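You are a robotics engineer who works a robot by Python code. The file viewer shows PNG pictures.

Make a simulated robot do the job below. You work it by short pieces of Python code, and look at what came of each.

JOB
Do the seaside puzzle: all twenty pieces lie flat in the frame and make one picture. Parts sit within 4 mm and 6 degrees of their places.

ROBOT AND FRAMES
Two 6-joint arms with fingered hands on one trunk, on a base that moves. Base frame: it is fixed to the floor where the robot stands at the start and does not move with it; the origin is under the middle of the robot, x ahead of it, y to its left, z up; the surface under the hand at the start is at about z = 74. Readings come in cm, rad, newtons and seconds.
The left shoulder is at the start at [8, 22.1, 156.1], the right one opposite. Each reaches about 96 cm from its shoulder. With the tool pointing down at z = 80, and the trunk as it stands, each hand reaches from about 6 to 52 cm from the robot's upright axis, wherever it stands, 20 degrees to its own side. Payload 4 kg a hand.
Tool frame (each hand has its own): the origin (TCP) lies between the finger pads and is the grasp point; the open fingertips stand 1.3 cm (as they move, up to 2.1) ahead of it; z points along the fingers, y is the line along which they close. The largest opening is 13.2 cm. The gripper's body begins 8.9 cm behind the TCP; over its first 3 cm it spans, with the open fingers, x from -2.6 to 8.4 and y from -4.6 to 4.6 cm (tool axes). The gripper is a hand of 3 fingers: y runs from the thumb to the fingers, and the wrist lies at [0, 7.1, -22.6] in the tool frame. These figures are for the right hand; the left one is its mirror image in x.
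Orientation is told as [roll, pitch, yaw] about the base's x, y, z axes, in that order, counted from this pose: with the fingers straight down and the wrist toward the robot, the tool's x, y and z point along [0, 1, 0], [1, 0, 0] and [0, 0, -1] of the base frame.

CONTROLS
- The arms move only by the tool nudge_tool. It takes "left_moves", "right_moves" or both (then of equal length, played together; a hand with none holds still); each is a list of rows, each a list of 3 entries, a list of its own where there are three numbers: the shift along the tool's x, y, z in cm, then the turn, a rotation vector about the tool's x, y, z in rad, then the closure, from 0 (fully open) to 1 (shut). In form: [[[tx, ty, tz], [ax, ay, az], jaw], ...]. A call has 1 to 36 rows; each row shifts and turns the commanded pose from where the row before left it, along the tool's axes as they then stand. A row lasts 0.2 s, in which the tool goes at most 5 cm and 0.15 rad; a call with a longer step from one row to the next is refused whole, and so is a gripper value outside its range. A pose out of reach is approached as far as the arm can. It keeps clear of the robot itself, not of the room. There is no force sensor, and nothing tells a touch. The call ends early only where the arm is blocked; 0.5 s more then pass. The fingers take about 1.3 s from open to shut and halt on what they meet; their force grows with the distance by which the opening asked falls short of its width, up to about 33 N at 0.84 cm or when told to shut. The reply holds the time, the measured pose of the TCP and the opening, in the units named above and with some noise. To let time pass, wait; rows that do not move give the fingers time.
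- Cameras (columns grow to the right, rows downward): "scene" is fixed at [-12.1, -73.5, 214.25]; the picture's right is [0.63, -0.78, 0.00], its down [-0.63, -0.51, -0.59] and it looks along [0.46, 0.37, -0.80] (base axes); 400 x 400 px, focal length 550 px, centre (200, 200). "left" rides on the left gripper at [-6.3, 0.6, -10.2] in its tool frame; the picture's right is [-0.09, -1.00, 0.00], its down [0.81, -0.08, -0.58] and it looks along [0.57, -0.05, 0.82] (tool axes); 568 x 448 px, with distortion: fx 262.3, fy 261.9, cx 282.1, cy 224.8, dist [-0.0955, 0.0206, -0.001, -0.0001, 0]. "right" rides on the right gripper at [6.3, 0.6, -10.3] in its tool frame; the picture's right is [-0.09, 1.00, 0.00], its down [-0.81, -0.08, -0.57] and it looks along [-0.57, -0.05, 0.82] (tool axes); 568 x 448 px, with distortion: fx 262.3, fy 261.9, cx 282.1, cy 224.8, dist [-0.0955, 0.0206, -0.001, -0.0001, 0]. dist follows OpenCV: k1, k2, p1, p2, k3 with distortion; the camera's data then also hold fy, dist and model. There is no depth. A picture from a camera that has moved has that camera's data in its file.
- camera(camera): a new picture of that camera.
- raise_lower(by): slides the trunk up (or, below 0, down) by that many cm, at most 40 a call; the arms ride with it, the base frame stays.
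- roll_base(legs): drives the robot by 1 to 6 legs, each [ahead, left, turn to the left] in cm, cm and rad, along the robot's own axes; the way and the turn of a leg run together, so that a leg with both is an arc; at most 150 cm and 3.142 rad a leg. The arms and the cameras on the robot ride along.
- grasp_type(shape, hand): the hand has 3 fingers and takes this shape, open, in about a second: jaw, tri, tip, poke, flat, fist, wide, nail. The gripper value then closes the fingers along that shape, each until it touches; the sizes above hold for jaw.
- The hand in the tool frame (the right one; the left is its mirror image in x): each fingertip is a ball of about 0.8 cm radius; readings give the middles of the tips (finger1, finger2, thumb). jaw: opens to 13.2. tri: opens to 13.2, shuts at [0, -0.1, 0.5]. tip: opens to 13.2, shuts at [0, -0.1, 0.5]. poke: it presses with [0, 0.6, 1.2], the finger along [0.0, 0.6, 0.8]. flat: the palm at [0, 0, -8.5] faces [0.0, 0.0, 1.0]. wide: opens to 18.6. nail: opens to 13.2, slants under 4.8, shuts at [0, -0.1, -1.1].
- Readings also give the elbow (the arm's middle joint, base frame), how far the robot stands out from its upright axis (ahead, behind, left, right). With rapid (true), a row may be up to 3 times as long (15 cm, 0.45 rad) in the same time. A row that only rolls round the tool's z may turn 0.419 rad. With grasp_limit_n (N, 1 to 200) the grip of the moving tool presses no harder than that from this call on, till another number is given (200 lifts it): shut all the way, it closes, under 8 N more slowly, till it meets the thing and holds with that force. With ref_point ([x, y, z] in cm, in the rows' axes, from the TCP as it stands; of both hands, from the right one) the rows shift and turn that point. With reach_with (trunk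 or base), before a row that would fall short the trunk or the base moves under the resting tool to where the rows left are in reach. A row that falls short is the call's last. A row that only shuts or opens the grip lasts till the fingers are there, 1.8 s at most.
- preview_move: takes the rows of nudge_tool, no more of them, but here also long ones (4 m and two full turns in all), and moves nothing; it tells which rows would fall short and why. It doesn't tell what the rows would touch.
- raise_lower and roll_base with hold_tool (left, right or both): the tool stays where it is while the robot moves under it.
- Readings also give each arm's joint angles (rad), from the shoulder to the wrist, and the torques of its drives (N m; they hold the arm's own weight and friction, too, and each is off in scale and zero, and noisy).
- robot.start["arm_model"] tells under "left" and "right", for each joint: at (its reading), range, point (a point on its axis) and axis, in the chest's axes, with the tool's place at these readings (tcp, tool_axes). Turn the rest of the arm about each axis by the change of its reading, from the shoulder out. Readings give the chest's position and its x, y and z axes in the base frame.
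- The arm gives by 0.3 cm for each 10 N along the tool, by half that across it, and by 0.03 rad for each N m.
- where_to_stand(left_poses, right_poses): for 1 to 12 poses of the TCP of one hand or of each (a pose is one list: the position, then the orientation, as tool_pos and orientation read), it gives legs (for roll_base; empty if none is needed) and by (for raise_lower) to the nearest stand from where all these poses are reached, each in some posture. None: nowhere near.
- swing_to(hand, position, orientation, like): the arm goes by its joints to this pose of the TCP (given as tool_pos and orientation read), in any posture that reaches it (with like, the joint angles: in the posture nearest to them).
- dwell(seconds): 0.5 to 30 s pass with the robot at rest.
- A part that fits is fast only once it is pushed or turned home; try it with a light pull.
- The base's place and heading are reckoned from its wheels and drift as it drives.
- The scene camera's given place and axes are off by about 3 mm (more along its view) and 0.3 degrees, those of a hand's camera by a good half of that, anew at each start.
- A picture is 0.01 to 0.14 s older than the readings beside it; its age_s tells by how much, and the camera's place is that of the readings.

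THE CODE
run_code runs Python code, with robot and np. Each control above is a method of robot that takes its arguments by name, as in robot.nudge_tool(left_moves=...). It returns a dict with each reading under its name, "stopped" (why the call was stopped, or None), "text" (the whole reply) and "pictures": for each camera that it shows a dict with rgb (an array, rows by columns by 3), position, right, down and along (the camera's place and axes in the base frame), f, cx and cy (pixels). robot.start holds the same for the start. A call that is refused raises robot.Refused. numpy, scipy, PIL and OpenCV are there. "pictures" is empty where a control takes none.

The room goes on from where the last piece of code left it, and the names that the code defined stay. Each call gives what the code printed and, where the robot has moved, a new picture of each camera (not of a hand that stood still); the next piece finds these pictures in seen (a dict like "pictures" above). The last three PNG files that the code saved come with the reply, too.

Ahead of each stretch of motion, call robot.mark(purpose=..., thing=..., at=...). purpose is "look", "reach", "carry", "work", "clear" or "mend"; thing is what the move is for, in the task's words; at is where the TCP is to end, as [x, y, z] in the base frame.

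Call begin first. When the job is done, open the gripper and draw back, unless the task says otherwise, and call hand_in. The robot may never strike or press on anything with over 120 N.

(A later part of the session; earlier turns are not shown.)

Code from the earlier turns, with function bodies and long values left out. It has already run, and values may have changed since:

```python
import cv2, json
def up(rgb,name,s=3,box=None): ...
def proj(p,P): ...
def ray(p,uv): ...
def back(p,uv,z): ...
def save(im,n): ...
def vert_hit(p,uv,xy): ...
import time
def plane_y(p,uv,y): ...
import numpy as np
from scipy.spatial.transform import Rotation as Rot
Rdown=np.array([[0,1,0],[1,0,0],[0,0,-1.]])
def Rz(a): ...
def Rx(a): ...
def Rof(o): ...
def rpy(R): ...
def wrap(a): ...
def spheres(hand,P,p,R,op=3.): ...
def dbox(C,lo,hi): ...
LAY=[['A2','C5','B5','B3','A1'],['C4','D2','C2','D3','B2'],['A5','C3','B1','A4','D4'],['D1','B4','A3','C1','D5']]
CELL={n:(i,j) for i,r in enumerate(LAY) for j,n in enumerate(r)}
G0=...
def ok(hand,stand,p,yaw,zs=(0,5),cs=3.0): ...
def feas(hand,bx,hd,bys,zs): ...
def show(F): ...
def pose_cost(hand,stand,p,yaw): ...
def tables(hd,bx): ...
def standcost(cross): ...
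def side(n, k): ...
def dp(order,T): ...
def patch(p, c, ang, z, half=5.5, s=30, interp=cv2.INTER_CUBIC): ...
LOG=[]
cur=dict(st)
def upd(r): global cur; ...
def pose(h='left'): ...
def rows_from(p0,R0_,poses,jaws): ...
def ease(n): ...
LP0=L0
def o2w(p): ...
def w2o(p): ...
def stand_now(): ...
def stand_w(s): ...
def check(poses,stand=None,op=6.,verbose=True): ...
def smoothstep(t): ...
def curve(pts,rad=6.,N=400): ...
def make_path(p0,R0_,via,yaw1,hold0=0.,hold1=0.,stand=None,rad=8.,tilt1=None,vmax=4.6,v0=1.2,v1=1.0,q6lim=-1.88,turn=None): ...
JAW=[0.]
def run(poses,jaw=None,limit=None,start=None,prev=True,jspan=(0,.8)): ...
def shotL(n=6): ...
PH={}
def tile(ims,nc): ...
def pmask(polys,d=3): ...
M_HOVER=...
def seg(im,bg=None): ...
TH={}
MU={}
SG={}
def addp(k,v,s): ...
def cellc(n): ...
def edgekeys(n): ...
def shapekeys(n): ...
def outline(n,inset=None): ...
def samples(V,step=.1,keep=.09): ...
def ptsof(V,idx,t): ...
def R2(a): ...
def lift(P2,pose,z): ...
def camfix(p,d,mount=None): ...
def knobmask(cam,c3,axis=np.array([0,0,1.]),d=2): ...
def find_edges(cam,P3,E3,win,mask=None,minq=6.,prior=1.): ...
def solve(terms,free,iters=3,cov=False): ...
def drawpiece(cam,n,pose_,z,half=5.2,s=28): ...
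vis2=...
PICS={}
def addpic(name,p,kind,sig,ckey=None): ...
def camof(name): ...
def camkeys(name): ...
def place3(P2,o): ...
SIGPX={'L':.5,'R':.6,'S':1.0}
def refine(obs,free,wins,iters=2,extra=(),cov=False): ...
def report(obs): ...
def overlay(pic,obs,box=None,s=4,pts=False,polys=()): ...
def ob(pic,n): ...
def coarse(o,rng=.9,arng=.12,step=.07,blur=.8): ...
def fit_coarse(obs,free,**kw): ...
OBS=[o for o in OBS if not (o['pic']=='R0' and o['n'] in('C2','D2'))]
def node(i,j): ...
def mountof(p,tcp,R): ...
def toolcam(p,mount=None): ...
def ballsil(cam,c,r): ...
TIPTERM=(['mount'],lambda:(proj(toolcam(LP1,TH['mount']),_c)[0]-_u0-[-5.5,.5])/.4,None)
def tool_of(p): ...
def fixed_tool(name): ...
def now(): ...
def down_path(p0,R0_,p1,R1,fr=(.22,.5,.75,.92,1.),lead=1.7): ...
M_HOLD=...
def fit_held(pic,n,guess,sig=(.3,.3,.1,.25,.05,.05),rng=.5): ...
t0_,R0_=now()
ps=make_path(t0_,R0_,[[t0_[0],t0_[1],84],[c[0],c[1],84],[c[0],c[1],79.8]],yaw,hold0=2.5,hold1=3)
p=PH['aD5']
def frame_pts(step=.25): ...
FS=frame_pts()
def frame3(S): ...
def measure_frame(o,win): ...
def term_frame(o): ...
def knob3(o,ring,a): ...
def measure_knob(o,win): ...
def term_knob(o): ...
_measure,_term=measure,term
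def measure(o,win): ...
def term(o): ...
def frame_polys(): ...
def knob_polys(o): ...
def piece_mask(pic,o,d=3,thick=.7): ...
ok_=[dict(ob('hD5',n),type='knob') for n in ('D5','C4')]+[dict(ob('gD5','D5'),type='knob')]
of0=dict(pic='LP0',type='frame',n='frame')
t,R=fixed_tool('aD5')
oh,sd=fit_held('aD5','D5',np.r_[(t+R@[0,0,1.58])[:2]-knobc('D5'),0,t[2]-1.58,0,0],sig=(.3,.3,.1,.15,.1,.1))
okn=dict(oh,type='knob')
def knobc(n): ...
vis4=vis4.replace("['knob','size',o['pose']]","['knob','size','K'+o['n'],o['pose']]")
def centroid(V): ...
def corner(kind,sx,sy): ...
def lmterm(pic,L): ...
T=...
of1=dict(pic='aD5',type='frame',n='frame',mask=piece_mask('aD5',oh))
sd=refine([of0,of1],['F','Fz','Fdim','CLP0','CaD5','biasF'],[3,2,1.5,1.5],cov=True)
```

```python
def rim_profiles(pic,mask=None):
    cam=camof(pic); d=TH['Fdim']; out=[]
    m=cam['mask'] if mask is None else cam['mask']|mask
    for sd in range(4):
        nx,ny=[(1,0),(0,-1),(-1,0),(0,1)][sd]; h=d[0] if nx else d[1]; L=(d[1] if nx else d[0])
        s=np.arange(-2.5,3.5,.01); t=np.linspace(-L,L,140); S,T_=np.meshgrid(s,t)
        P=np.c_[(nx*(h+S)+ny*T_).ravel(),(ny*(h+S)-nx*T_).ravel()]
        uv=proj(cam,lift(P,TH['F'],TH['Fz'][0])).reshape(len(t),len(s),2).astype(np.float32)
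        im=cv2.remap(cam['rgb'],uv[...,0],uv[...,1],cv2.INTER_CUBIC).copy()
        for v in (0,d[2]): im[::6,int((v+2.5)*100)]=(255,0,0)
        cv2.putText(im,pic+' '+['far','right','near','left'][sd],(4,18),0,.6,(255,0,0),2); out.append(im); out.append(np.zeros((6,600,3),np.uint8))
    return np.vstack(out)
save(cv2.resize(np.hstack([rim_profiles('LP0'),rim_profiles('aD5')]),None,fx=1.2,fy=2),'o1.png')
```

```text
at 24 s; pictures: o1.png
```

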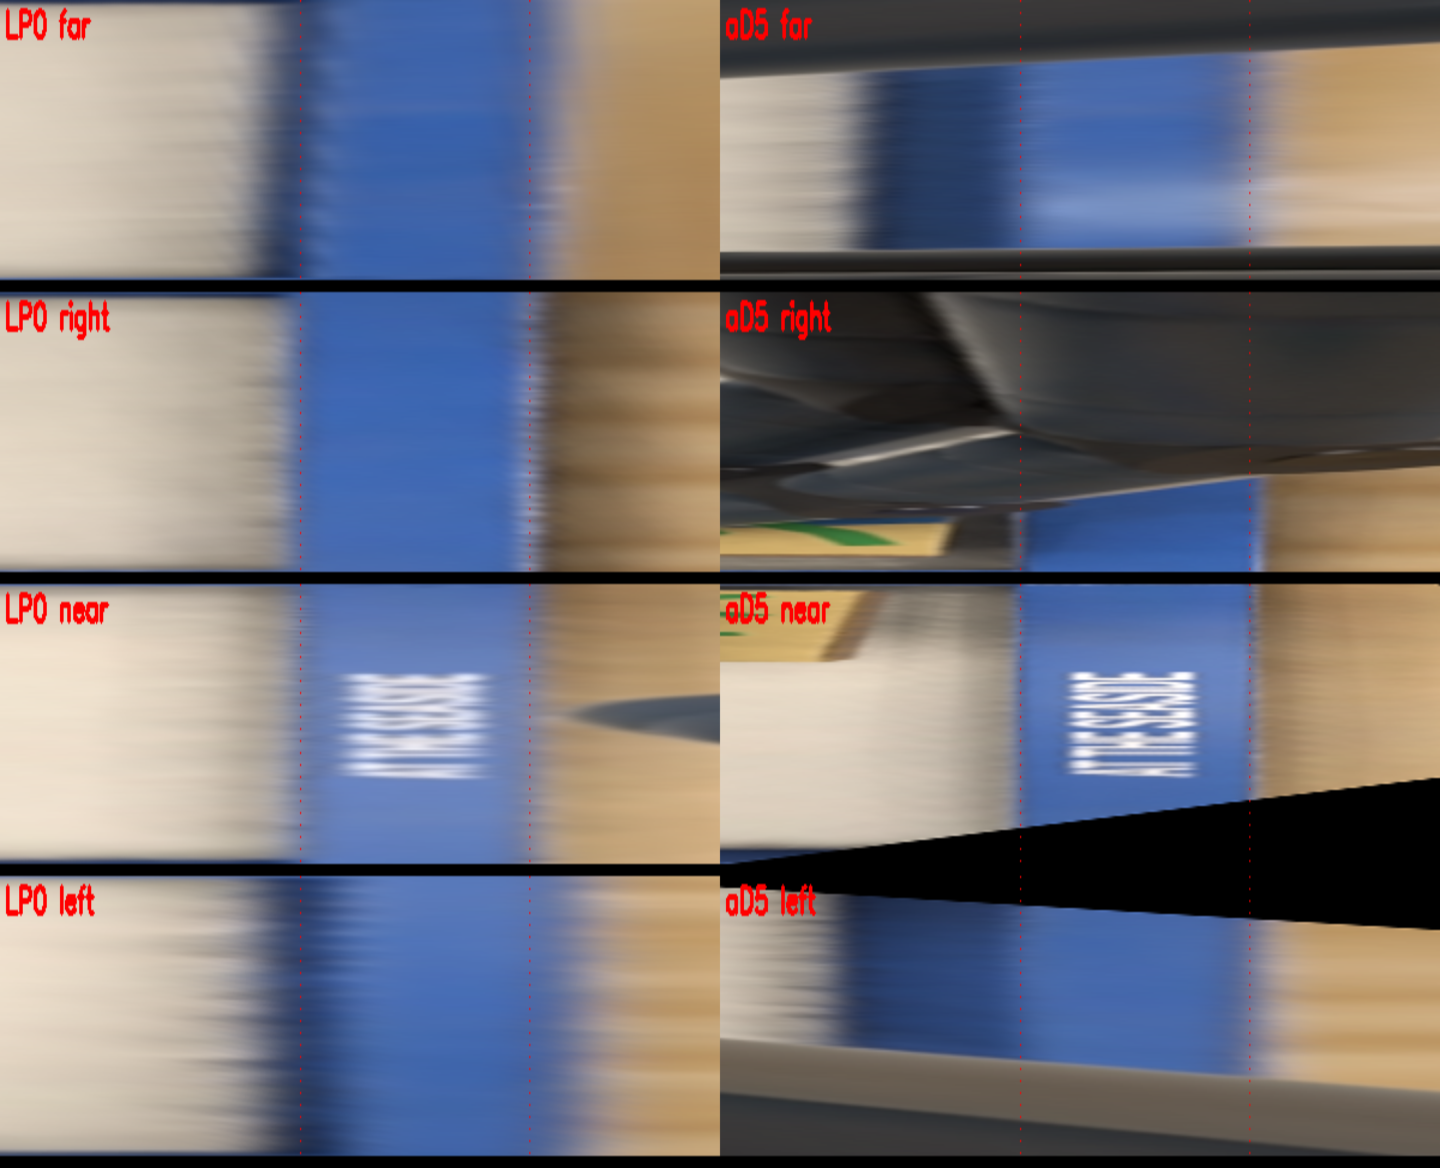

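```python
vis4=vis4.replace("    vis=((FS[:,0]!=2)|(s*TH['Fdim'][3]*cam['f']/dist*np.abs(v[:,2])/dist>3))&((v@cam['along'])>.55*dist)\n",
"""    a=proj(cam,P3); tg=proj(cam,P3+.02*E3)-a; tg/=np.linalg.norm(tg,axis=1)[:,None]+1e-9; b=proj(cam,P3-[0,0,.7])-a
    wp=np.abs(b[:,0]*tg[:,1]-b[:,1]*tg[:,0])*np.sign(s)
    vis=np.where(FS[:,0]==2,wp>2.,np.where(FS[:,0]==0,(wp<.3)|(wp>4.5),(wp>-.3)|(wp<-4.5)))&((v@cam['along'])>.55*dist)
""")
open('vis4.py','w').write(vis4); exec(vis4[vis4.index('def measure_frame'):vis4.index('def term_frame')])
TH['biasF'][:]=0;TH['Fz'][:]=75.45;TH['F'][:]=[79.4632,34.018,.0024];TH['Fdim'][:]=[11.75,15.7,2.02,.7];TH['CLP0'][:]=[-0.132,-0.532,0.027,-0.001,-0.001,0.003];TH['CaD5'][:]=0
SG['Fz'][:]=1; SG['Fdim'][:2]=2
sd=refine([of0,of1],['F','Fz','Fdim','CLP0','CaD5','biasF'],[3,2,1.5,1.5],cov=True); report([of0,of1])
for k in sd: print(k,TH[k].round(3),sd[k].round(3))
print('aspect',TH['Fdim'][1]/TH['Fdim'][0],'puzzle half',TH['size']*[2,2.5])
save(cv2.resize(np.hstack([rim_profiles('LP0'),rim_profiles('aD5')]),None,fx=1.2,fy=2),'o1.png')
```

```text
LP0/frame n831 m0.01 mad0.16; aD5/frame n623 m0.01 mad0.12; 
F [ 7.9630e+01  3.3989e+01 -9.0000e-03] [0.171 0.171 0.003]
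Fz [75.638] [0.15]
Fdim [11.683 15.648  2.04   0.761] [0.071 0.097 0.016 0.009]
CLP0 [-0.098 -0.479  0.009 -0.    -0.001 -0.006] [0.161 0.161 0.099 0.001 0.002 0.003]
CaD5 [ 0.012  0.041 -0.007  0.002  0.004  0.001] [0.146 0.146 0.079 0.001 0.001 0.003]
biasF [-0.05] [0.041]
aspect 1.3393782028611743 puzzle half [11.65266684 15.68297265]
at 24 s; pictures: o1.png
```

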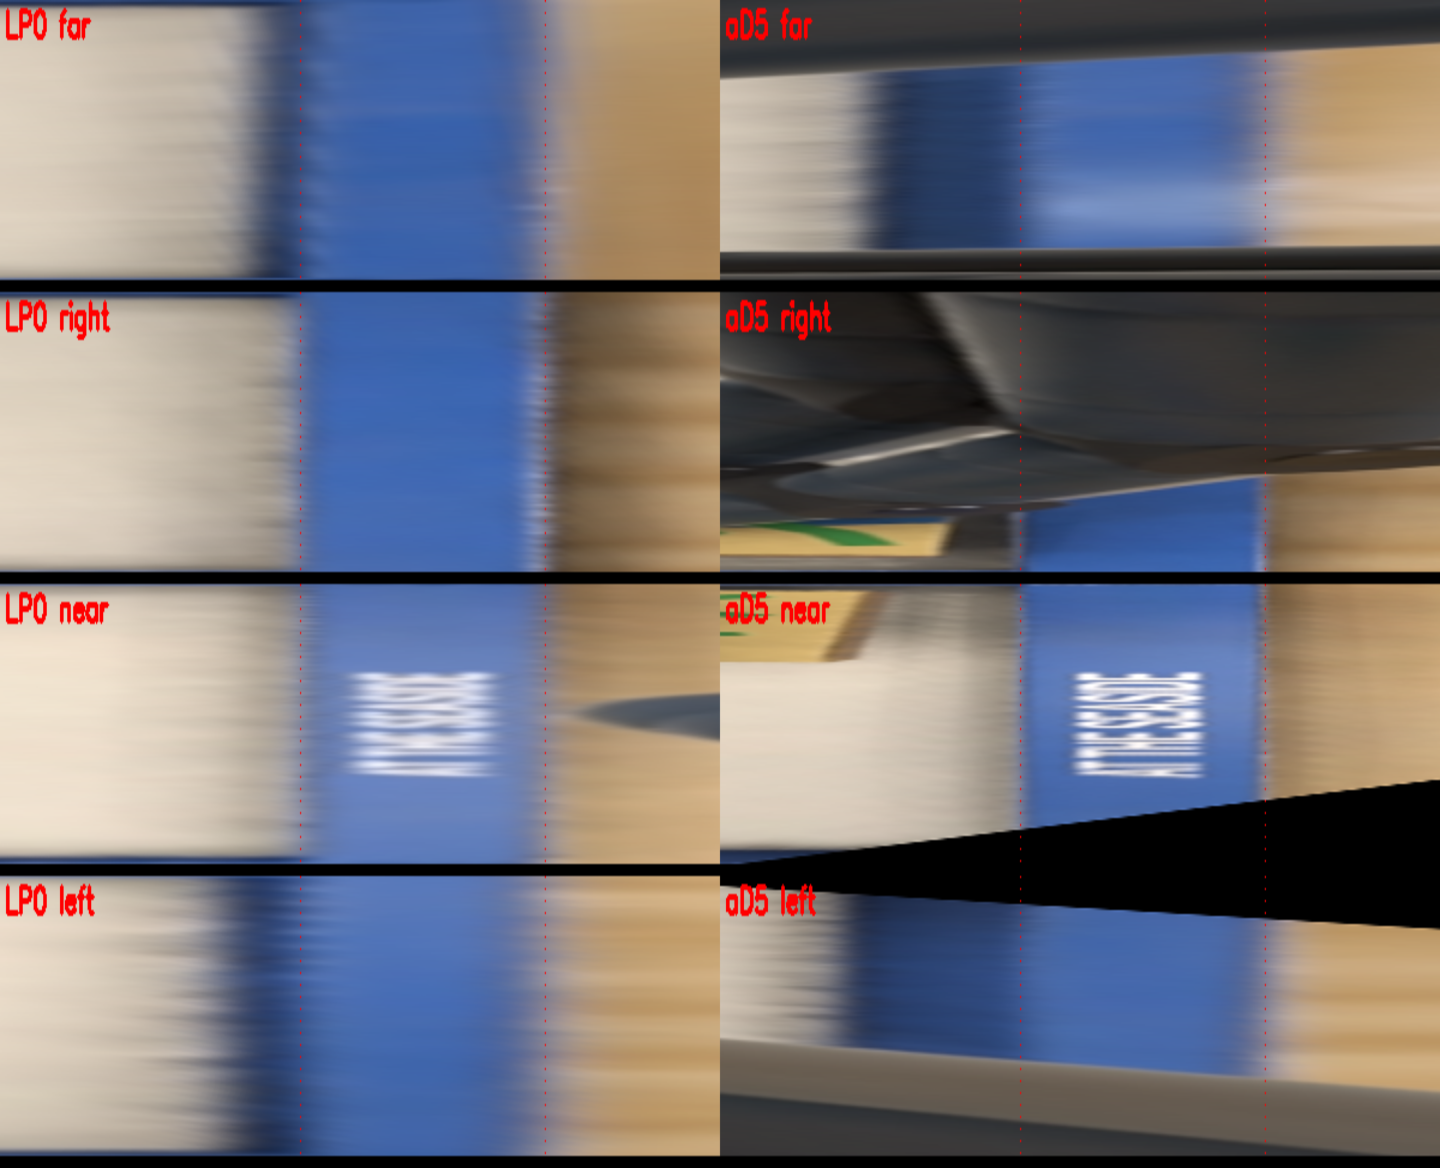

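```python
addp('c',[.1],.07)
CTERM=(['Fdim','size','c'],lambda:(TH['Fdim'][:2]-TH['size']*[2,2.5]-TH['c'][0])/.01,None)
FOBS=[of0,of1]
def freekeys(): return [k for k in TH]
sd=refine(OBS+FOBS+ok_,[k for k in TH if k[0]!='Q'],[1.5],3,extra=[TIPTERM,CTERM],cov=True)
for k in ('size','g','z','mount','F','Fz','Fdim','c','CaD5'): print(k,TH[k].round(3),sd[k].round(3))
THICK=.7
def zseat(): return TH['Fz'][0]-TH['Fdim'][3]+THICK
def ideal(n): return np.r_[lift(cellc(n)[None],TH['F'],0)[0,:2],TH['F'][2]]
def Mof(q): return Rot.from_rotvec([q[4],q[5],0]).as_matrix()@Rz(q[2])
def correction(pic,target,z):
    """tool pose (relative to the tool in the picture) that brings the held piece to target, level, its top at z"""
    q=TH['Q'+pic]; t,R=fixed_tool(pic); T=Rz(target[2])@Mof(q).T
    t1=T@(t-np.array([q[0],q[1],q[3]]))+np.array([target[0],target[1],z]); R1=T@R
    return R.T@(t1-t),R.T@R1
sd=refine([oh,okn],['QaD5'],[2,1.5,1.2],cov=True); print(TH['QaD5'].round(3),ideal('D5').round(3),zseat())
d,dR=correction('aD5',ideal('D5'),TH['Fz'][0]+THICK+.35); print(d.round(2),Rot.from_matrix(dR).as_rotvec().round(3))
t0_,R0_=now(); ps=down_path(t0_,R0_,t0_+R0_@d,R0_@dR,fr=(.3,.6,.85,1.),lead=1.7); check(ps,op=1.5)
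r=run(ps,start=(t0_,R0_))
def held_fit(pic,n,prev):
    """fit the held piece; prev = picture in which it was last fitted"""
    t,R=fixed_tool(pic); tp,Rp=fixed_tool(prev); q=TH['Q'+prev]; T=R@Rp.T
    c=t+T@(np.array([q[0],q[1],q[3]])-tp); M=T@Mof(q); ax=np.cross([0,0,1],M[:,2]); yw=Rot.from_matrix(Rot.from_rotvec(-ax).as_matrix()@M).as_rotvec()[2]
    o,sd=fit_held(pic,n,np.r_[c[:2],yw,c[2],ax[:2]],sig=(.3,.3,.1,.08,.05,.05),rng=.35)
    k=dict(o,type='knob'); sd=refine([o,k],['Q'+pic],[2,1.5,1.2],cov=True); return o,k,sd['Q'+pic]
def inhand(pic,n):
    q=TH['Q'+pic]; t,R=fixed_tool(pic); c=np.array([q[0],q[1],q[3]])+Mof(q)@np.r_[knobc(n),0]
    M=Rdown@R.T@Mof(q); return np.r_[R.T@(c-t),Rot.from_matrix(M).as_euler('xyz')].round(3)
p=PH['bD5']=shotL(6); p['mask']=M_HOLD; addpic('bD5',p,'L',[.15,.15,.08,.003,.003,.003]); TH['CbD5'][:]=TH['CaD5']
oh2,ok2,sd=held_fit('bD5','D5','aD5')
of2=dict(pic='bD5',type='frame',n='frame',mask=piece_mask('bD5',oh2)); refine([of2,oh2,ok2],['CbD5','QbD5'],[3,2,1.5]); report([of2,oh2,ok2])
print('C',TH['CbD5'].round(3),'Q',TH['QbD5'].round(3),'ideal',ideal('D5').round(3)); print(inhand('aD5','D5'),inhand('bD5','D5'),cur['left_fingertips'])
print('cam err',tool_of(p)[0]-ps[-1][0])
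save(overlay('bD5',[oh2],(150,10,430,280),4,polys=frame_polys()+knob_polys(oh2)),'o1.png')
```

```text
size [5.823 6.262] [0.016 0.017]
g [0.134] [0.01]
z [75.023] [0.119]
mount [0.251 0.    0.174 0.002 0.002 0.003] [0.027 0.027 0.108 0.001 0.002 0.002]
F [ 7.9702e+01  3.4076e+01 -9.0000e-03] [0.169 0.161 0.004]
Fz [75.542] [0.145]
Fdim [11.745 15.75   2.024  0.764] [0.048 0.061 0.012 0.008]
c [0.097] [0.049]
CaD5 [ 0.009  0.042 -0.035  0.002  0.004  0.001] [0.146 0.146 0.072 0.001 0.002 0.003]
[ 7.1466e+01  2.2283e+01 -4.6000e-02  7.8199e+01  3.2000e-02  2.5000e-02] [ 7.0856e+01  2.1630e+01 -9.0000e-03] 75.47737601774072
[-0.81  0.38  1.62] [-0.038  0.015 -0.037]
n 4 D 64.1 margins [0.39 1.4  1.13 2.18 0.62 1.41] clear [ 4.9 17.7 18.   9.3] dq 0.02 q6max -1.37 q end [ 1.47  0.26  1.16 -0.67 -1.37 -1.56]
t 25.2 at [70.79 21.9  78.21] err [0.08 0.05 0.03] [-0.004  0.001 -0.002] open 0.42 chest z 145.03
bD5/frame n502 m-0.03 mad0.09; bD5/D5 n132 m0.00 mad0.12; bD5/D5 n48 m-0.14 mad0.46; 
C [ 0.023 -0.115 -0.127 -0.     0.005 -0.002] Q [ 7.0842e+01  2.1556e+01 -1.0000e-02  7.6636e+01 -4.0000e-03 -4.0000e-03] ideal [ 7.0856e+01  2.1630e+01 -9.0000e-03]
[-0.019  0.094  1.561  0.029  0.025  1.216] [-0.024  0.092  1.564  0.029  0.019  1.216] [[-1.18, 0.71, 0.55], [1.25, 0.15, 0.31], [0.02, -1.19, 0.32]]
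cam err [-0.02581721  0.08958402  0.1401901 ]
at 25 s; pictures: scene, left, o1.png
```

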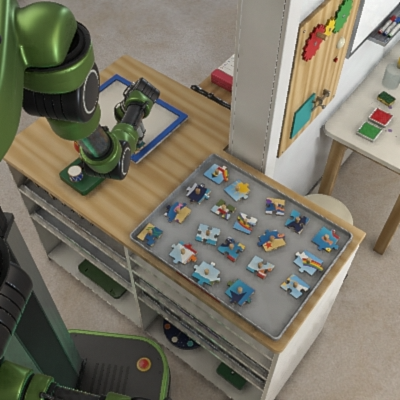

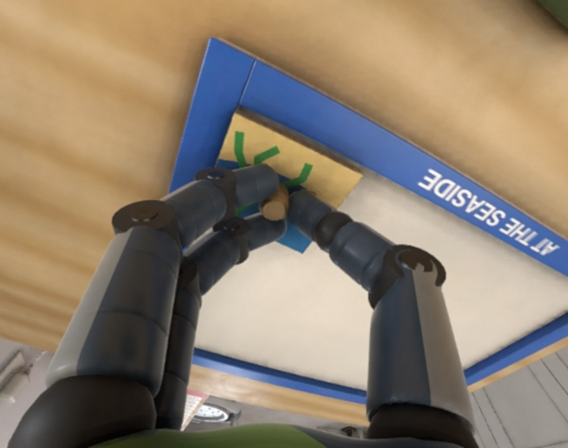

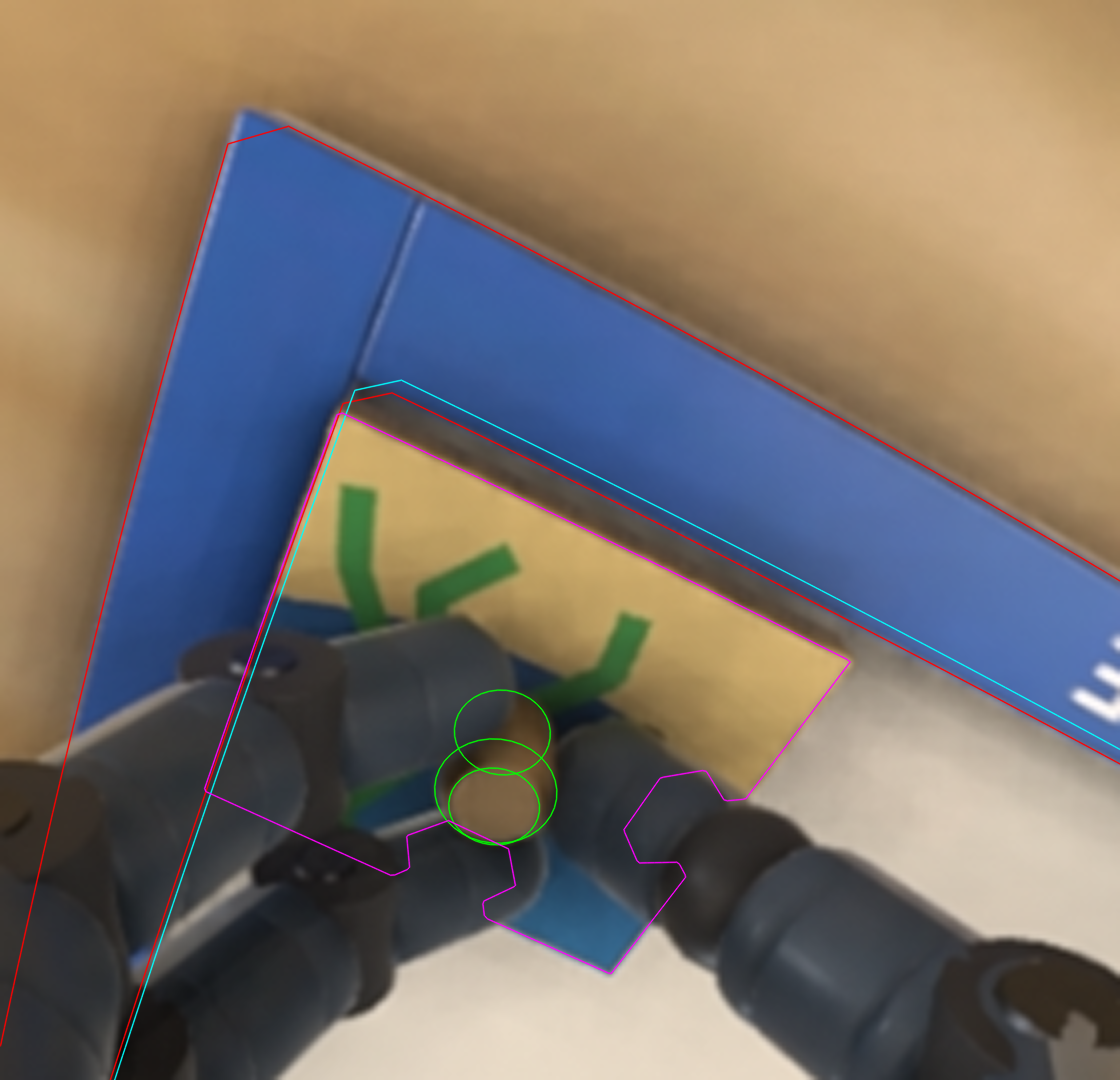

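```python
d,dR=correction('bD5',ideal('D5'),zseat()-.02); print(d.round(2),Rot.from_matrix(dR).as_rotvec().round(3))
t0_,R0_=now(); ps=down_path(t0_,R0_,t0_+R0_@d,R0_@dR,fr=(.2,.55,.85,1.),lead=5)
r=run(ps,start=(t0_,R0_)); print(cur['left_joint torques'],LOG[-2]['left_joint torques'])
p=PH['sD5']=shotL(6); p['mask']=M_HOLD; addpic('sD5',p,'L',[.15,.15,.15,.003,.003,.003]); TH['CsD5'][:]=TH['CbD5']
oh3,ok3,sd=held_fit('sD5','D5','bD5')
of3=dict(pic='sD5',type='frame',n='frame',mask=piece_mask('sD5',oh3)); refine([of3,oh3,ok3],['CsD5','QsD5'],[3,2,1.5]); report([of3,oh3,ok3])
np.set_printoptions(suppress=True,linewidth=160)
print('C',TH['CsD5'].round(3),'Q',TH['QsD5'].round(3),'ideal',ideal('D5').round(3),zseat()); print(inhand('sD5','D5'),cur['left_fingertips'])
print('cam err',tool_of(p)[0]-ps[-1][0])
save(overlay('sD5',[],(150,10,430,280),4),'o1.png')
```

```text
[ 0.03 -0.1   1.17] [ 0.006 -0.002 -0.001]
t 26.5 at [70.84 21.97 77.42] err [ 0.13 -0.04  0.28] [-0.003 -0.008 -0.006] open 0.48 chest z 145.08
[0.74, 8.74, -0.31, 4.63, -0.28, -0.08, 0.04] [0.76, 11.6, -0.24, 8.06, -0.62, 0.12, 0.08]
sD5/frame n459 m-0.06 mad0.12; sD5/D5 n132 m0.03 mad0.10; sD5/D5 n48 m-0.12 mad0.38; 
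C [-0.095 -0.013 -0.119  0.     0.006  0.001] Q [70.912 21.479 -0.012 75.733 -0.003  0.006] ideal [70.856 21.63  -0.009] 75.47737601774072
[-0.014  0.109  1.559  0.027  0.03   1.216] [[-1.18, 0.71, 0.55], [1.25, 0.15, 0.31], [0.02, -1.19, 0.32]]
cam err [ 0.14683307 -0.23861586  0.26254527]
at 27 s; pictures: scene, left, o1.png
```

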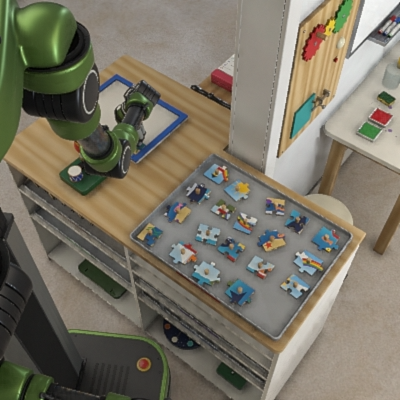

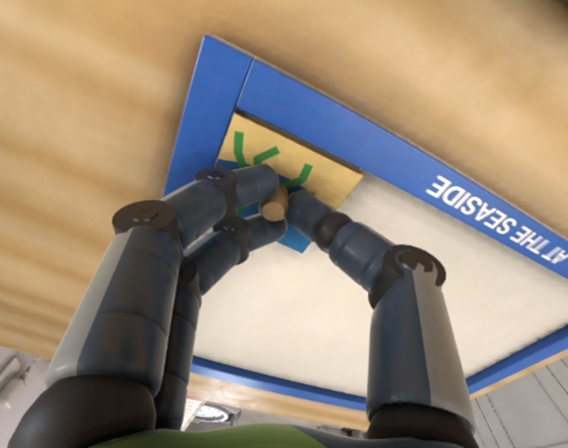

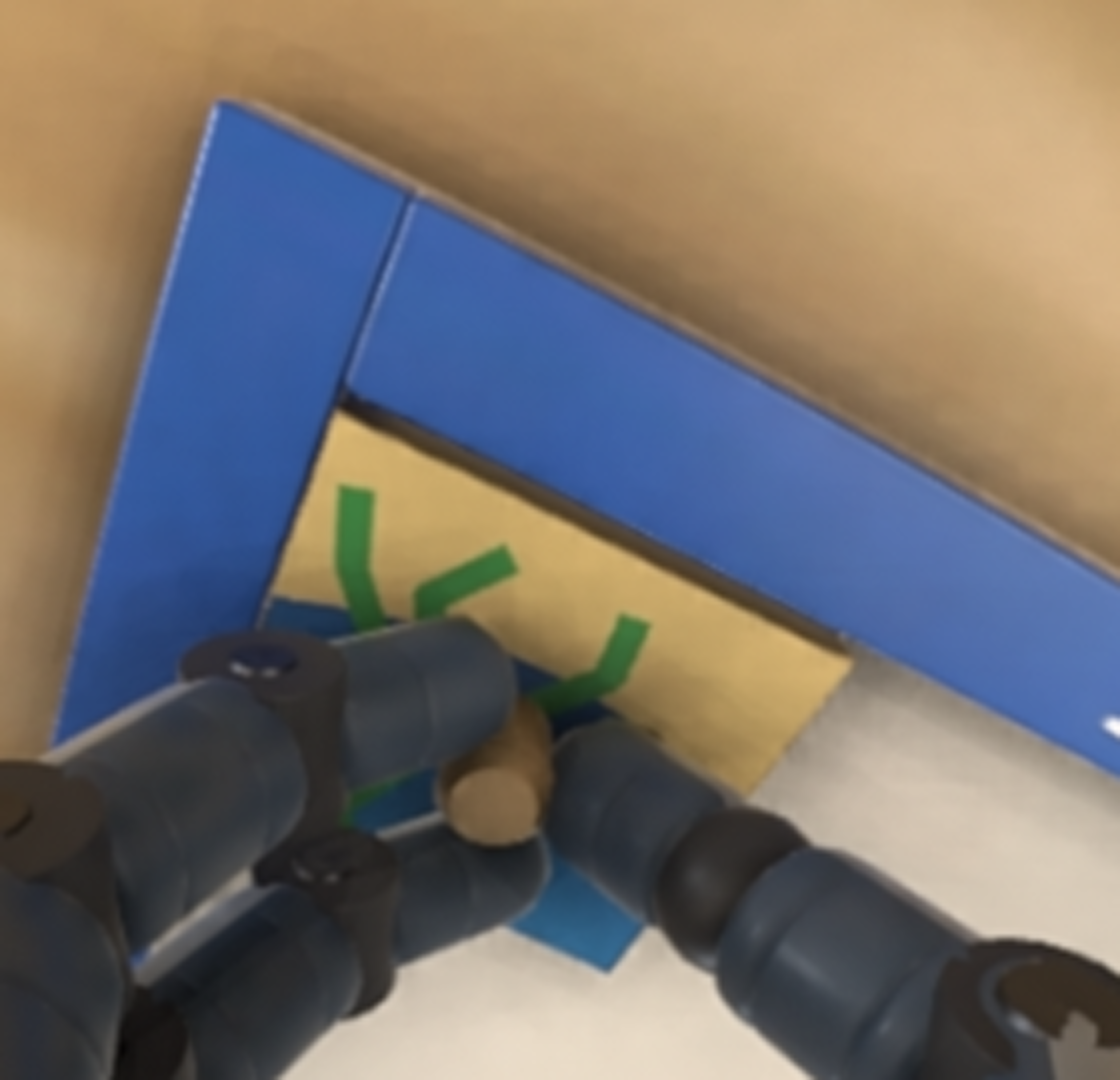

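```python
robot.mark(purpose='clear',thing='bottom right corner piece',at=[70.8,22,81.5])
Rr=pose()[1]; u=lambda x,y,z:(Rr.T@np.array([x,y,z])).round(3).tolist()
r=upd(robot.nudge_tool(left_moves=[[u(0,.03,.2),[0,0,0],1.],[u(0,0,0),[0,0,0],.88],[u(0,0,.25),[0,0,0],.8],[u(0,0,.6),[0,0,0],.76],[u(0,0,1.6),[0,0,0],.65],[u(0,0,1.6),[0,0,0],.55]])); JAW[0]=.55
print(cur['t'],cur['left_tool_pos'],cur['left_opening'])
p=PH['rD5']=shotL(6); p['mask']=M_HOVER; addpic('rD5',p,'L',[.15,.15,.1,.003,.003,.003]); TH['CrD5'][:]=TH['CaD5']
addp('Wz',[75.7],.2); addp('WD5',ideal('D5'),[.3,.3,.05])
def obw(pic,n): return dict(pic=pic,n=n,pose='W'+n,z='Wz')
of4=dict(pic='rD5',type='frame',n='frame',mask=piece_mask('rD5',obw('rD5','D5'),1)); refine([of4],['CrD5'],[4,3,2]); 
ow=obw('rD5','D5'); print(fit_coarse([ow],['WD5','Wz'],rng=.4))
sd=refine([of4,ow,dict(ow,type='knob')],['CrD5','WD5','Wz'],[2,1.5,1.5],cov=True); report([of4,ow])
print(TH['CrD5'].round(3),TH['WD5']-ideal('D5'),TH['Wz'],sd['Wz'])
save(overlay('rD5',[],(170,20,400,250),5),'o1.png')
save(overlay('rD5',[ow],(170,20,400,250),5,polys=frame_polys()+[(lift(outline('D5')[0],TH['WD5'],TH['Wz'][0]-.7),(0,255,0))]),'o2.png')
```

```text
28.9 [70.66, 21.76, 81.13] 5.83
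[array([-0.07, -0.07,  0.  , 17.79])]
rD5/frame n544 m0.03 mad0.08; rD5/D5 n246 m0.05 mad0.16; 
[-0.032 -0.073 -0.095 -0.001  0.004 -0.   ] [-0.07008658 -0.10626252 -0.00107777] [75.72910505] [0.02191369]
at 29 s; pictures: scene, left, o1.png, o2.png
```

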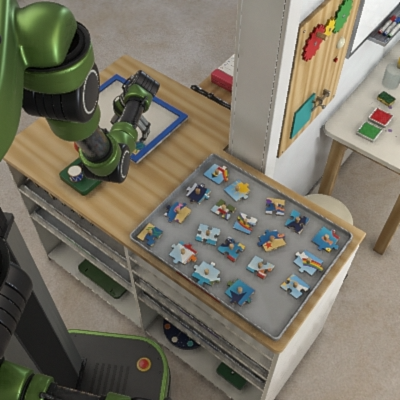

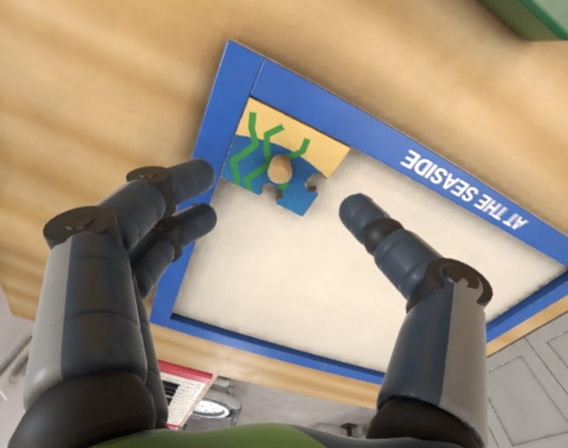

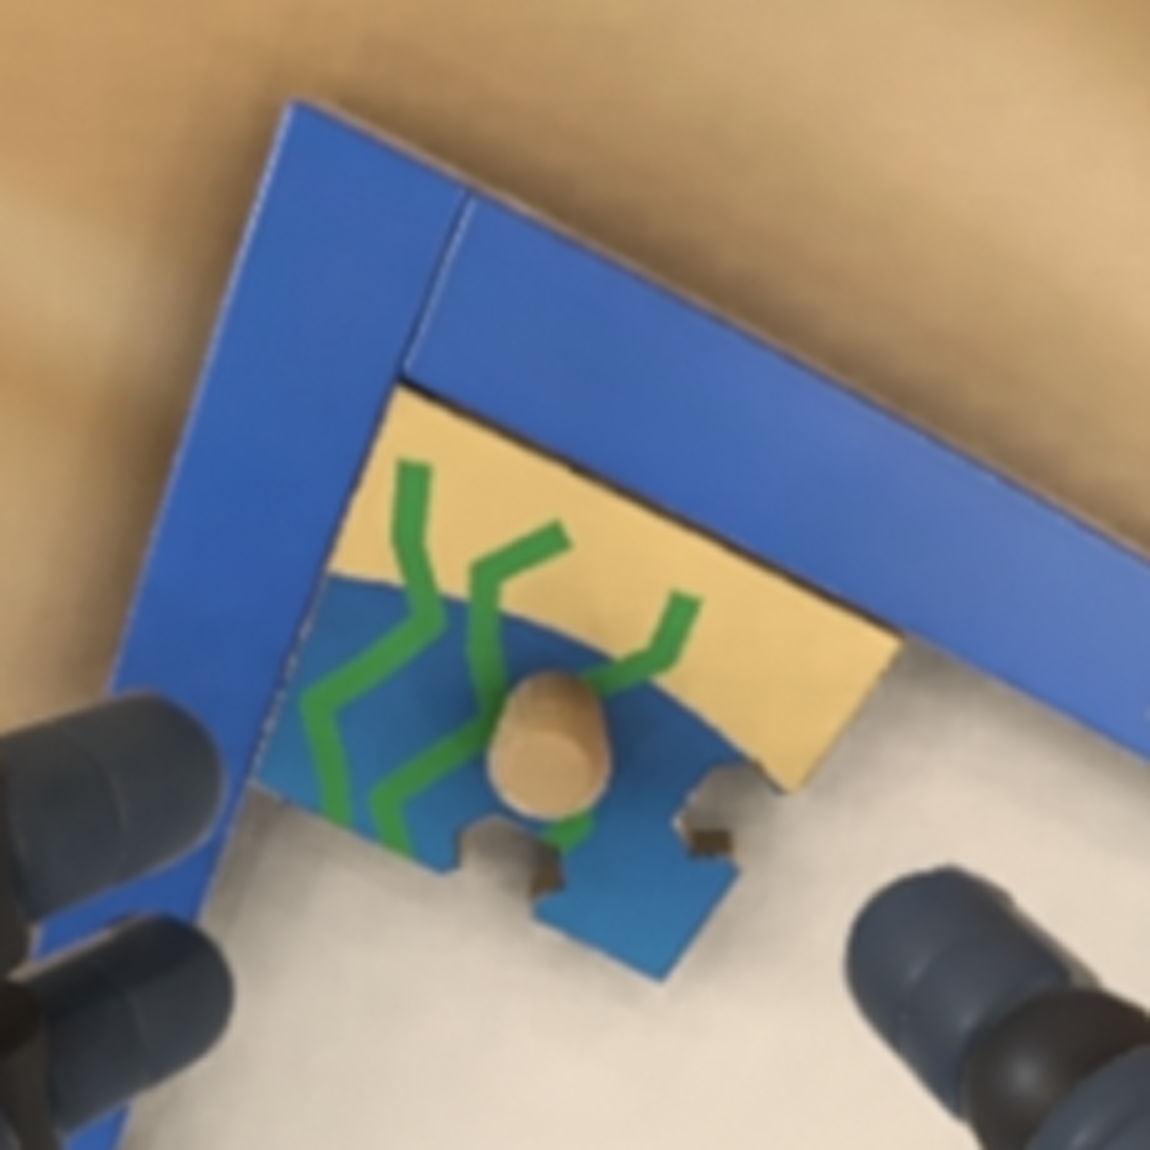

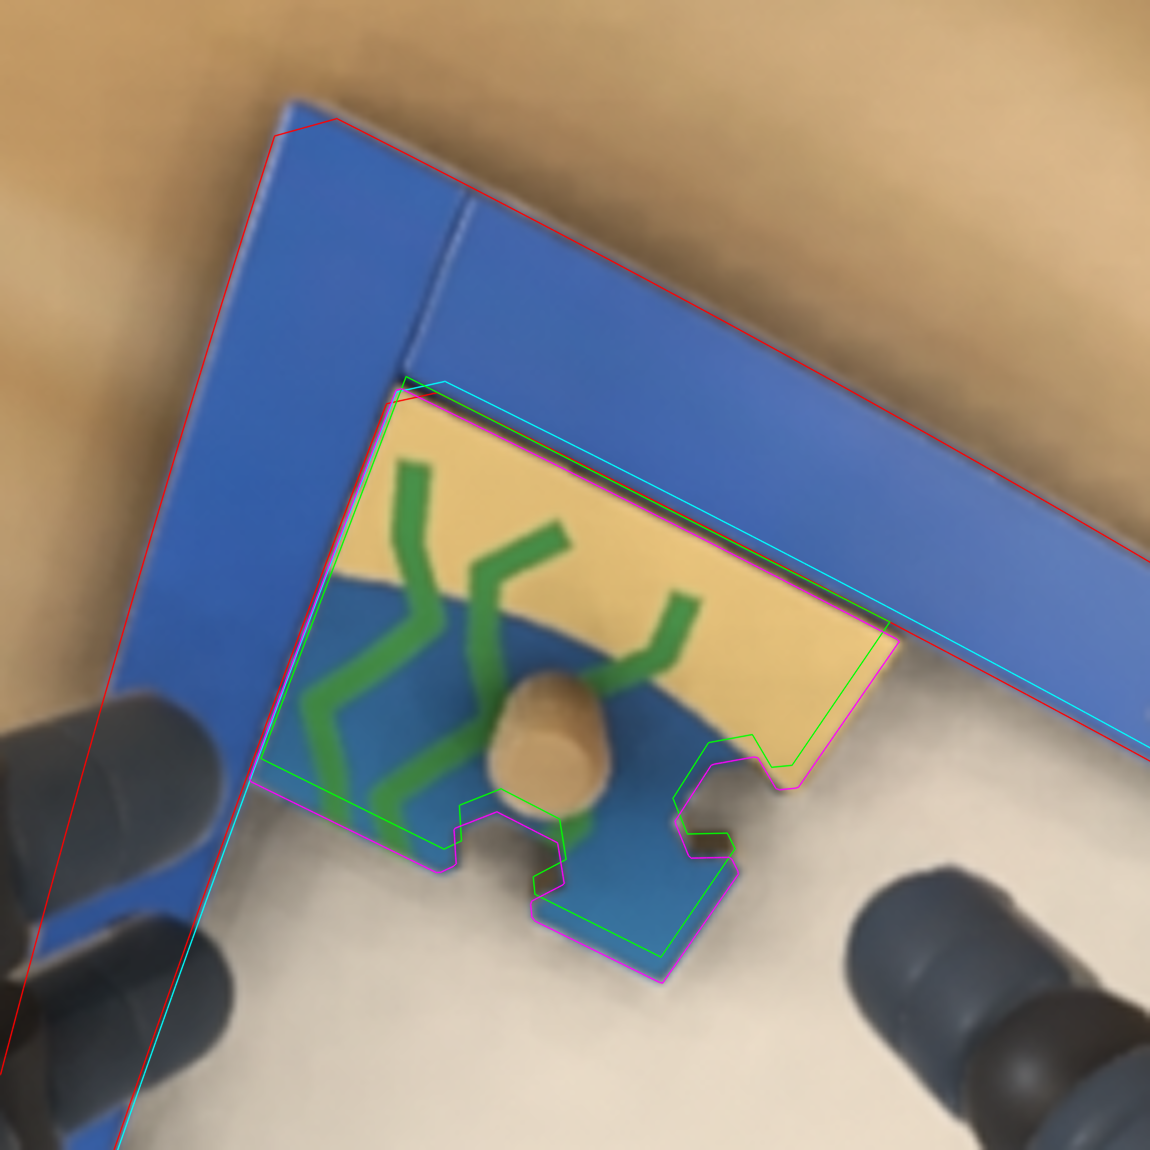

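```python
vis5 = r'''
TEXSRC={};TEX={}
def unplace(cam,uv,o):
    B=place3(np.array([[0,0],[1,0],[0,1.]]),o); u,v=B[1]-B[0],B[2]-B[0]; nn=np.cross(u,v); d=ray(cam,uv); c=cam['position']
    X=c+d*(((B[0]-c)@nn)/(d@nn))[:,None]-B[0]; return np.c_[X@u,X@v]
def sdist(P,V):
    """signed distance of points to polygon V (positive outside)"""
    A=V[None];E=(np.roll(V,-1,0)-V)[None];D=P[:,None]-A
    t=np.clip((D*E).sum(2)/(E*E).sum(2),0,1); d=np.linalg.norm(D-t[...,None]*E,axis=2).min(1)
    y0=A[...,1];y1=y0+E[...,1]; cr=((y0>P[:,None,1])!=(y1>P[:,None,1]))&(P[:,None,0]<A[...,0]+E[...,0]*(P[:,None,1]-y0)/(E[...,1]+1e-12))
    return np.where(cr.sum(1)%2==1,-d,d)
def learn_texture(o,nmax=260):
    cam=camof(o['pic']); n=o['n']; V=outline(n)[0]; im=cv2.GaussianBlur(cam['rgb'].astype(np.float32),(0,0),.6)
    gy,gx=np.gradient(im,axis=(0,1)); a,b,c=(gx*gx).sum(2),(gx*gy).sum(2),(gy*gy).sum(2)
    G=np.sqrt((a+c)/2+np.sqrt(((a-c)/2)**2+b*b)); an=.5*np.arctan2(2*b,a-c)
    c3=place3(knobc(n)[None],o)[0]; m=knobmask(cam,c3,d=3)|cam['mask']
    reg=np.zeros(G.shape,np.uint8); cv2.fillPoly(reg,[np.round(proj(cam,place3(V,o))).astype(np.int32)],1)
    ys,xs=np.nonzero((reg>0)&~m&(G>9)); nx,ny=np.cos(an[ys,xs]),np.sin(an[ys,xs])
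    f=lambda s:cv2.remap(G,(xs+s*nx).astype(np.float32)[None],(ys+s*ny).astype(np.float32)[None],cv2.INTER_LINEAR)[0]
    g0=G[ys,xs]; k=(g0>=f(1))&(g0>f(-1))&(g0>1.15*np.maximum(f(2.2),f(-2.2))); uv=np.c_[xs,ys][k].astype(float); tg=np.c_[-ny,nx][k]
    if len(uv)<3: TEXSRC[n]=None; return 0
    P=unplace(cam,uv,o); E=unplace(cam,uv+tg*.5,o)-P; E/=np.linalg.norm(E,axis=1)[:,None]; P3=place3(P,o)
    tgt,nm,off,w=find_edges(cam,P3,place3(P+E,o)-P3,1.); k=(w>.2)&(np.abs(off)<.9)&(sdist(P,V)<-.2)
    i=np.nonzero(k)[0]
    if len(i)>nmax: i=np.random.RandomState(0).choice(i,nmax,replace=False)
    TEXSRC[n]=(dict(pic=o['pic'],n=n,pose=o['pose'],z=o['z']),tgt[i],tg[i]); update_texture(n); return len(i)
def update_texture(n):
    if TEXSRC.get(n) is None or len(TEXSRC[n][1])<3: TEX.pop(n,None); return
    o,uv,tg=TEXSRC[n]; cam=camof(o['pic']); P=unplace(cam,uv,o); E=unplace(cam,uv+tg*.5,o)-P
    TEX[n]=(P,E/np.linalg.norm(E,axis=1)[:,None])
def occl(o,cam):
    c=place3(np.array([[0,0],[1,0],[0,1.]])+knobc(o['n']),o); m=knobmask(cam,c[0],np.cross(c[1]-c[0],c[2]-c[0]),d=1 if PICS[o['pic']]['kind']!='L' else 2)
    if 'mask' in cam: m=m|cam['mask']
    if o.get('mask') is not None: m=m|o['mask']
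    return m
def measure_tex(o,win):
    if o['n'] not in TEX: o['w']=np.zeros(0); return o
    cam=camof(o['pic']); P,E=TEX[o['n']]; P3=place3(P,o)
    tgt,nm,off,w=find_edges(cam,P3,place3(P+E,o)-P3,win,occl(o,cam)); k=w>0
    o.update(ti=np.nonzero(k)[0],tgt=tgt[k],nm=nm[k],w=w[k],off=off[k]); return o
def term_tex(o):
    def f():
        uv=proj(camof(o['pic']),place3(TEX[o['n']][0][o['ti']],o)); return ((uv-o['tgt'])*o['nm']).sum(1)*o['w']/.45
    return ([o['pose']]+([o['z']] if 'z' in o else [])+camkeys(o['pic']),f,.9)
def measure_outline(o,win):
    cam=camof(o['pic']); V,ci,ti=outline(o['n']); idx,t=samples(V)
    if o.get('sides') is not None:
        k=np.isin(np.searchsorted(ci,idx,side='right')-1,o['sides']); idx,t=idx[k],t[k]
        if len(idx)==0: o['w']=np.zeros(0); return o
    P,e=ptsof(V,idx,t); P3=place3(P,o); E3=place3(P+e,o)-P3
    tgt,nm,off,w=find_edges(cam,P3,E3,win,occl(o,cam)); k=w>0
    o.update(idx=idx[k],t=t[k],tgt=tgt[k],nm=nm[k],w=w[k],off=off[k]); return o
def measure(o,win):
    t=o.get('type'); return measure_frame(o,win) if t=='frame' else measure_knob(o,win) if t=='knob' else measure_tex(o,win) if t=='tex' else measure_outline(o,win)
def term(o):
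    t=o.get('type'); return term_frame(o) if t=='frame' else term_knob(o) if t=='knob' else term_tex(o) if t=='tex' else _term(o)
def nbrs(n):
    i,j=CELL[n]; return [LAY[a][b] if 0<=a<4 and 0<=b<5 else 'wall' for a,b in ((i-1,j),(i,j+1),(i+1,j),(i,j-1))]
def visible(pic,c3,mg=25):
    cam=camof(pic); v=c3-cam['position']; uv=proj(cam,c3[None])[0]
    return (v@cam['along'])>.6*np.linalg.norm(v) and -mg<uv[0]<568+mg and -mg<uv[1]<400
def frame_obs(pic,placed,extra_mask=None):
    """observations of the frame and of the pieces placed in it"""
    cam=camof(pic); m=np.zeros((448,568),bool) if extra_mask is None else extra_mask.copy(); km=m.copy(); pm=m.copy(); obs=[]
    vs=[n for n in placed if visible(pic,np.r_[TH['W'+n][:2],TH['Wz']],60)]
    for n in vs:
        km|=knobmask(cam,place3(knobc(n)[None],obw(pic,n))[0],d=2); pm|=piece_mask(pic,obw(pic,n),1)
    def keep(S,P3,placed=list(placed)):
        ok=np.ones(len(S),bool); inn=S[:,0]!=1
        for n in placed: ok[inn]&=sdist(P3[inn,:2],lift(outline(n)[0],TH['W'+n],0)[:,:2])>.6
        return ok
    obs.append(dict(pic=pic,type='frame',n='frame',mask=km|pm,keep=keep))
    for n in vs:
        if np.linalg.norm(TH['W'+n][:2]-cam['position'][:2])>21: continue
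        free=[k for k,b in enumerate(nbrs(n)) if b!='wall' and b not in placed]
        obs.append(dict(obw(pic,n),mask=km,sides=free)); obs.append(dict(obw(pic,n),mask=km,type='tex'))
        uv=np.round(proj(cam,np.r_[TH['W'+n][:2],TH['Wz']+1][None])[0]).astype(int)
        if 15<uv[0]<553 and 15<uv[1]<430 and not (cam['mask']|m)[uv[1]-14:uv[1]+15,uv[0]-14:uv[0]+15].any(): obs.append(dict(obw(pic,n),type='knob'))
    return obs
def report(obs):
    s=''
    for o in obs:
        if len(o.get('w',[]))<4: continue
        r=term(o)[1]()/o['w']*.5
        s+='%s%s n%d %.2f; '%(o['n'],{'tex':'/t','knob':'/k'}.get(o.get('type'),''),len(r),np.median(np.abs(r)))
    print(s)
def gaps(n,pose_,placed,W=None):
    """smallest gap on each side of piece n at pose_ (None: open side), and all sample gaps"""
    V=lift(outline(n)[0],pose_,0)[:,:2]; out=[];al=[]
    for k,b in enumerate(nbrs(n)):
        if b=='wall':
            L=(V-TH['F'][:2])@R2(TH['F'][2]); d=[TH['Fdim'][0]-L[:,0],TH['Fdim'][1]+L[:,1],TH['Fdim'][0]+L[:,0],TH['Fdim'][1]-L[:,1]][k]
        elif b in placed:
            U=lift(outline(b)[0],TH['W'+b],0)[:,:2]; d=np.r_[sdist(V,U),sdist(U,V)]
        else: out.append(None); continue
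        out.append(round(float(d.min()),3)); al.append(np.sort(d)[:12])
    return out,(np.concatenate(al) if al else np.array([1.]))
from scipy.optimize import minimize
def best_target(n,placed,off):
    want=ideal(n)+np.r_[off,0]; sc=np.array([.1,.1,.012])
    def cost(x):
        g=gaps(n,want+x*sc,placed)[1]; return .012*np.log(np.exp(-np.minimum(g,.14)/.012).sum()+np.exp(-.115/.012))*40+.5*(x@x)
    r=min((minimize(cost,x0,method='Nelder-Mead',options=dict(xatol=.01,fatol=1e-3,initial_simplex=np.vstack([x0,x0+.4*np.eye(3)]))) for x0 in (np.zeros(3),)),key=lambda r:r.fun)
    return want+r.x*sc
'''
open('vis5.py','w').write(vis5); exec(vis5)
print(learn_texture(ob('hD5','D5')))
PLACED=['D5']; PICKED=['D5']
FOBS=[of0,of1,of2]+frame_obs('rD5',PLACED)
def global_ba(wins=(1.5,),iters=2,show=True):
    t0=time.time()
    sd=refine(OBS+FOBS+ok_,[k for k in TH if k[0]!='Q' and (k[0]!='C' or any(PICS[o['pic']]['ckey']==k for o in OBS+FOBS))],wins,iters,extra=[TIPTERM,CTERM],cov=True)
    for n in TEXSRC: update_texture(n)
    if show: print('BA %.0fs'%(time.time()-t0),*['%s %s'%(k,TH[k].round(3)) for k in ('size','g','z','mount','F','Fz','Fdim','c','Wz')],'sd c',sd['c'].round(3),'sd g',sd['g'].round(3))
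global_ba()
report(FOBS)
for pic,o in (('aD5',oh),('bD5',oh2),('sD5',oh3)):
    oo=[o,dict(o,type='knob'),dict(o,type='tex')]; sd=refine(oo,['Q'+pic],[1.5,1.5],cov=True); report(oo); print(inhand(pic,'D5'),sd['Q'+pic].round(3))
print('soldier',back(camof('S1'),[[(335+366)/8,60+(418+438)/8]],77),vert_hit(camof('S0'),[210/3,252/3],(52.5,26.5)),'wall',plane_y(camof('S0'),[[180+552/5,0],[180+480/5,500/5]],-16.3))
print(gaps('D5',TH['WD5'],[])[0])
```

```text
260
BA 3s size [5.82  6.254] g [0.132] z [75.026] mount [0.252 0.014 0.175 0.003 0.002 0.003] F [79.695 34.12  -0.008] Fz [75.626] Fdim [11.743 15.729  2.012  0.77 ] c [0.097] Wz [75.757] sd c [0.046] sd g [0.009]
frame n830 0.19; frame n628 0.10; frame n502 0.10; frame n542 0.08; D5 n133 0.15; D5/t n260 0.11; D5/k n53 0.44; 
D5 n130 0.13; D5/k n48 0.55; D5/t n104 0.14; 
[-0.008  0.085  1.576  0.029  0.018  1.216] [0.005 0.004 0.002 0.012 0.003 0.003]
D5 n132 0.18; D5/k n50 0.44; D5/t n104 0.16; 
[-0.015  0.083  1.566  0.027  0.016  1.216] [0.005 0.003 0.002 0.011 0.003 0.003]
D5 n131 0.13; D5/k n50 0.44; D5/t n102 0.13; 
[-0.014  0.097  1.541  0.024  0.03   1.215] [0.005 0.003 0.002 0.011 0.003 0.003]
soldier [[54.14141791 26.58018961 77.        ]] [ 54.48858584  25.14354355 113.07737414] wall [[ 95.58335961 -16.3        134.36444256]
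 [ 95.68270016 -16.3        100.68018214]]
[None, 0.088, 0.124, None]
at 29 s; pictures: none, as the robot has not moved
```

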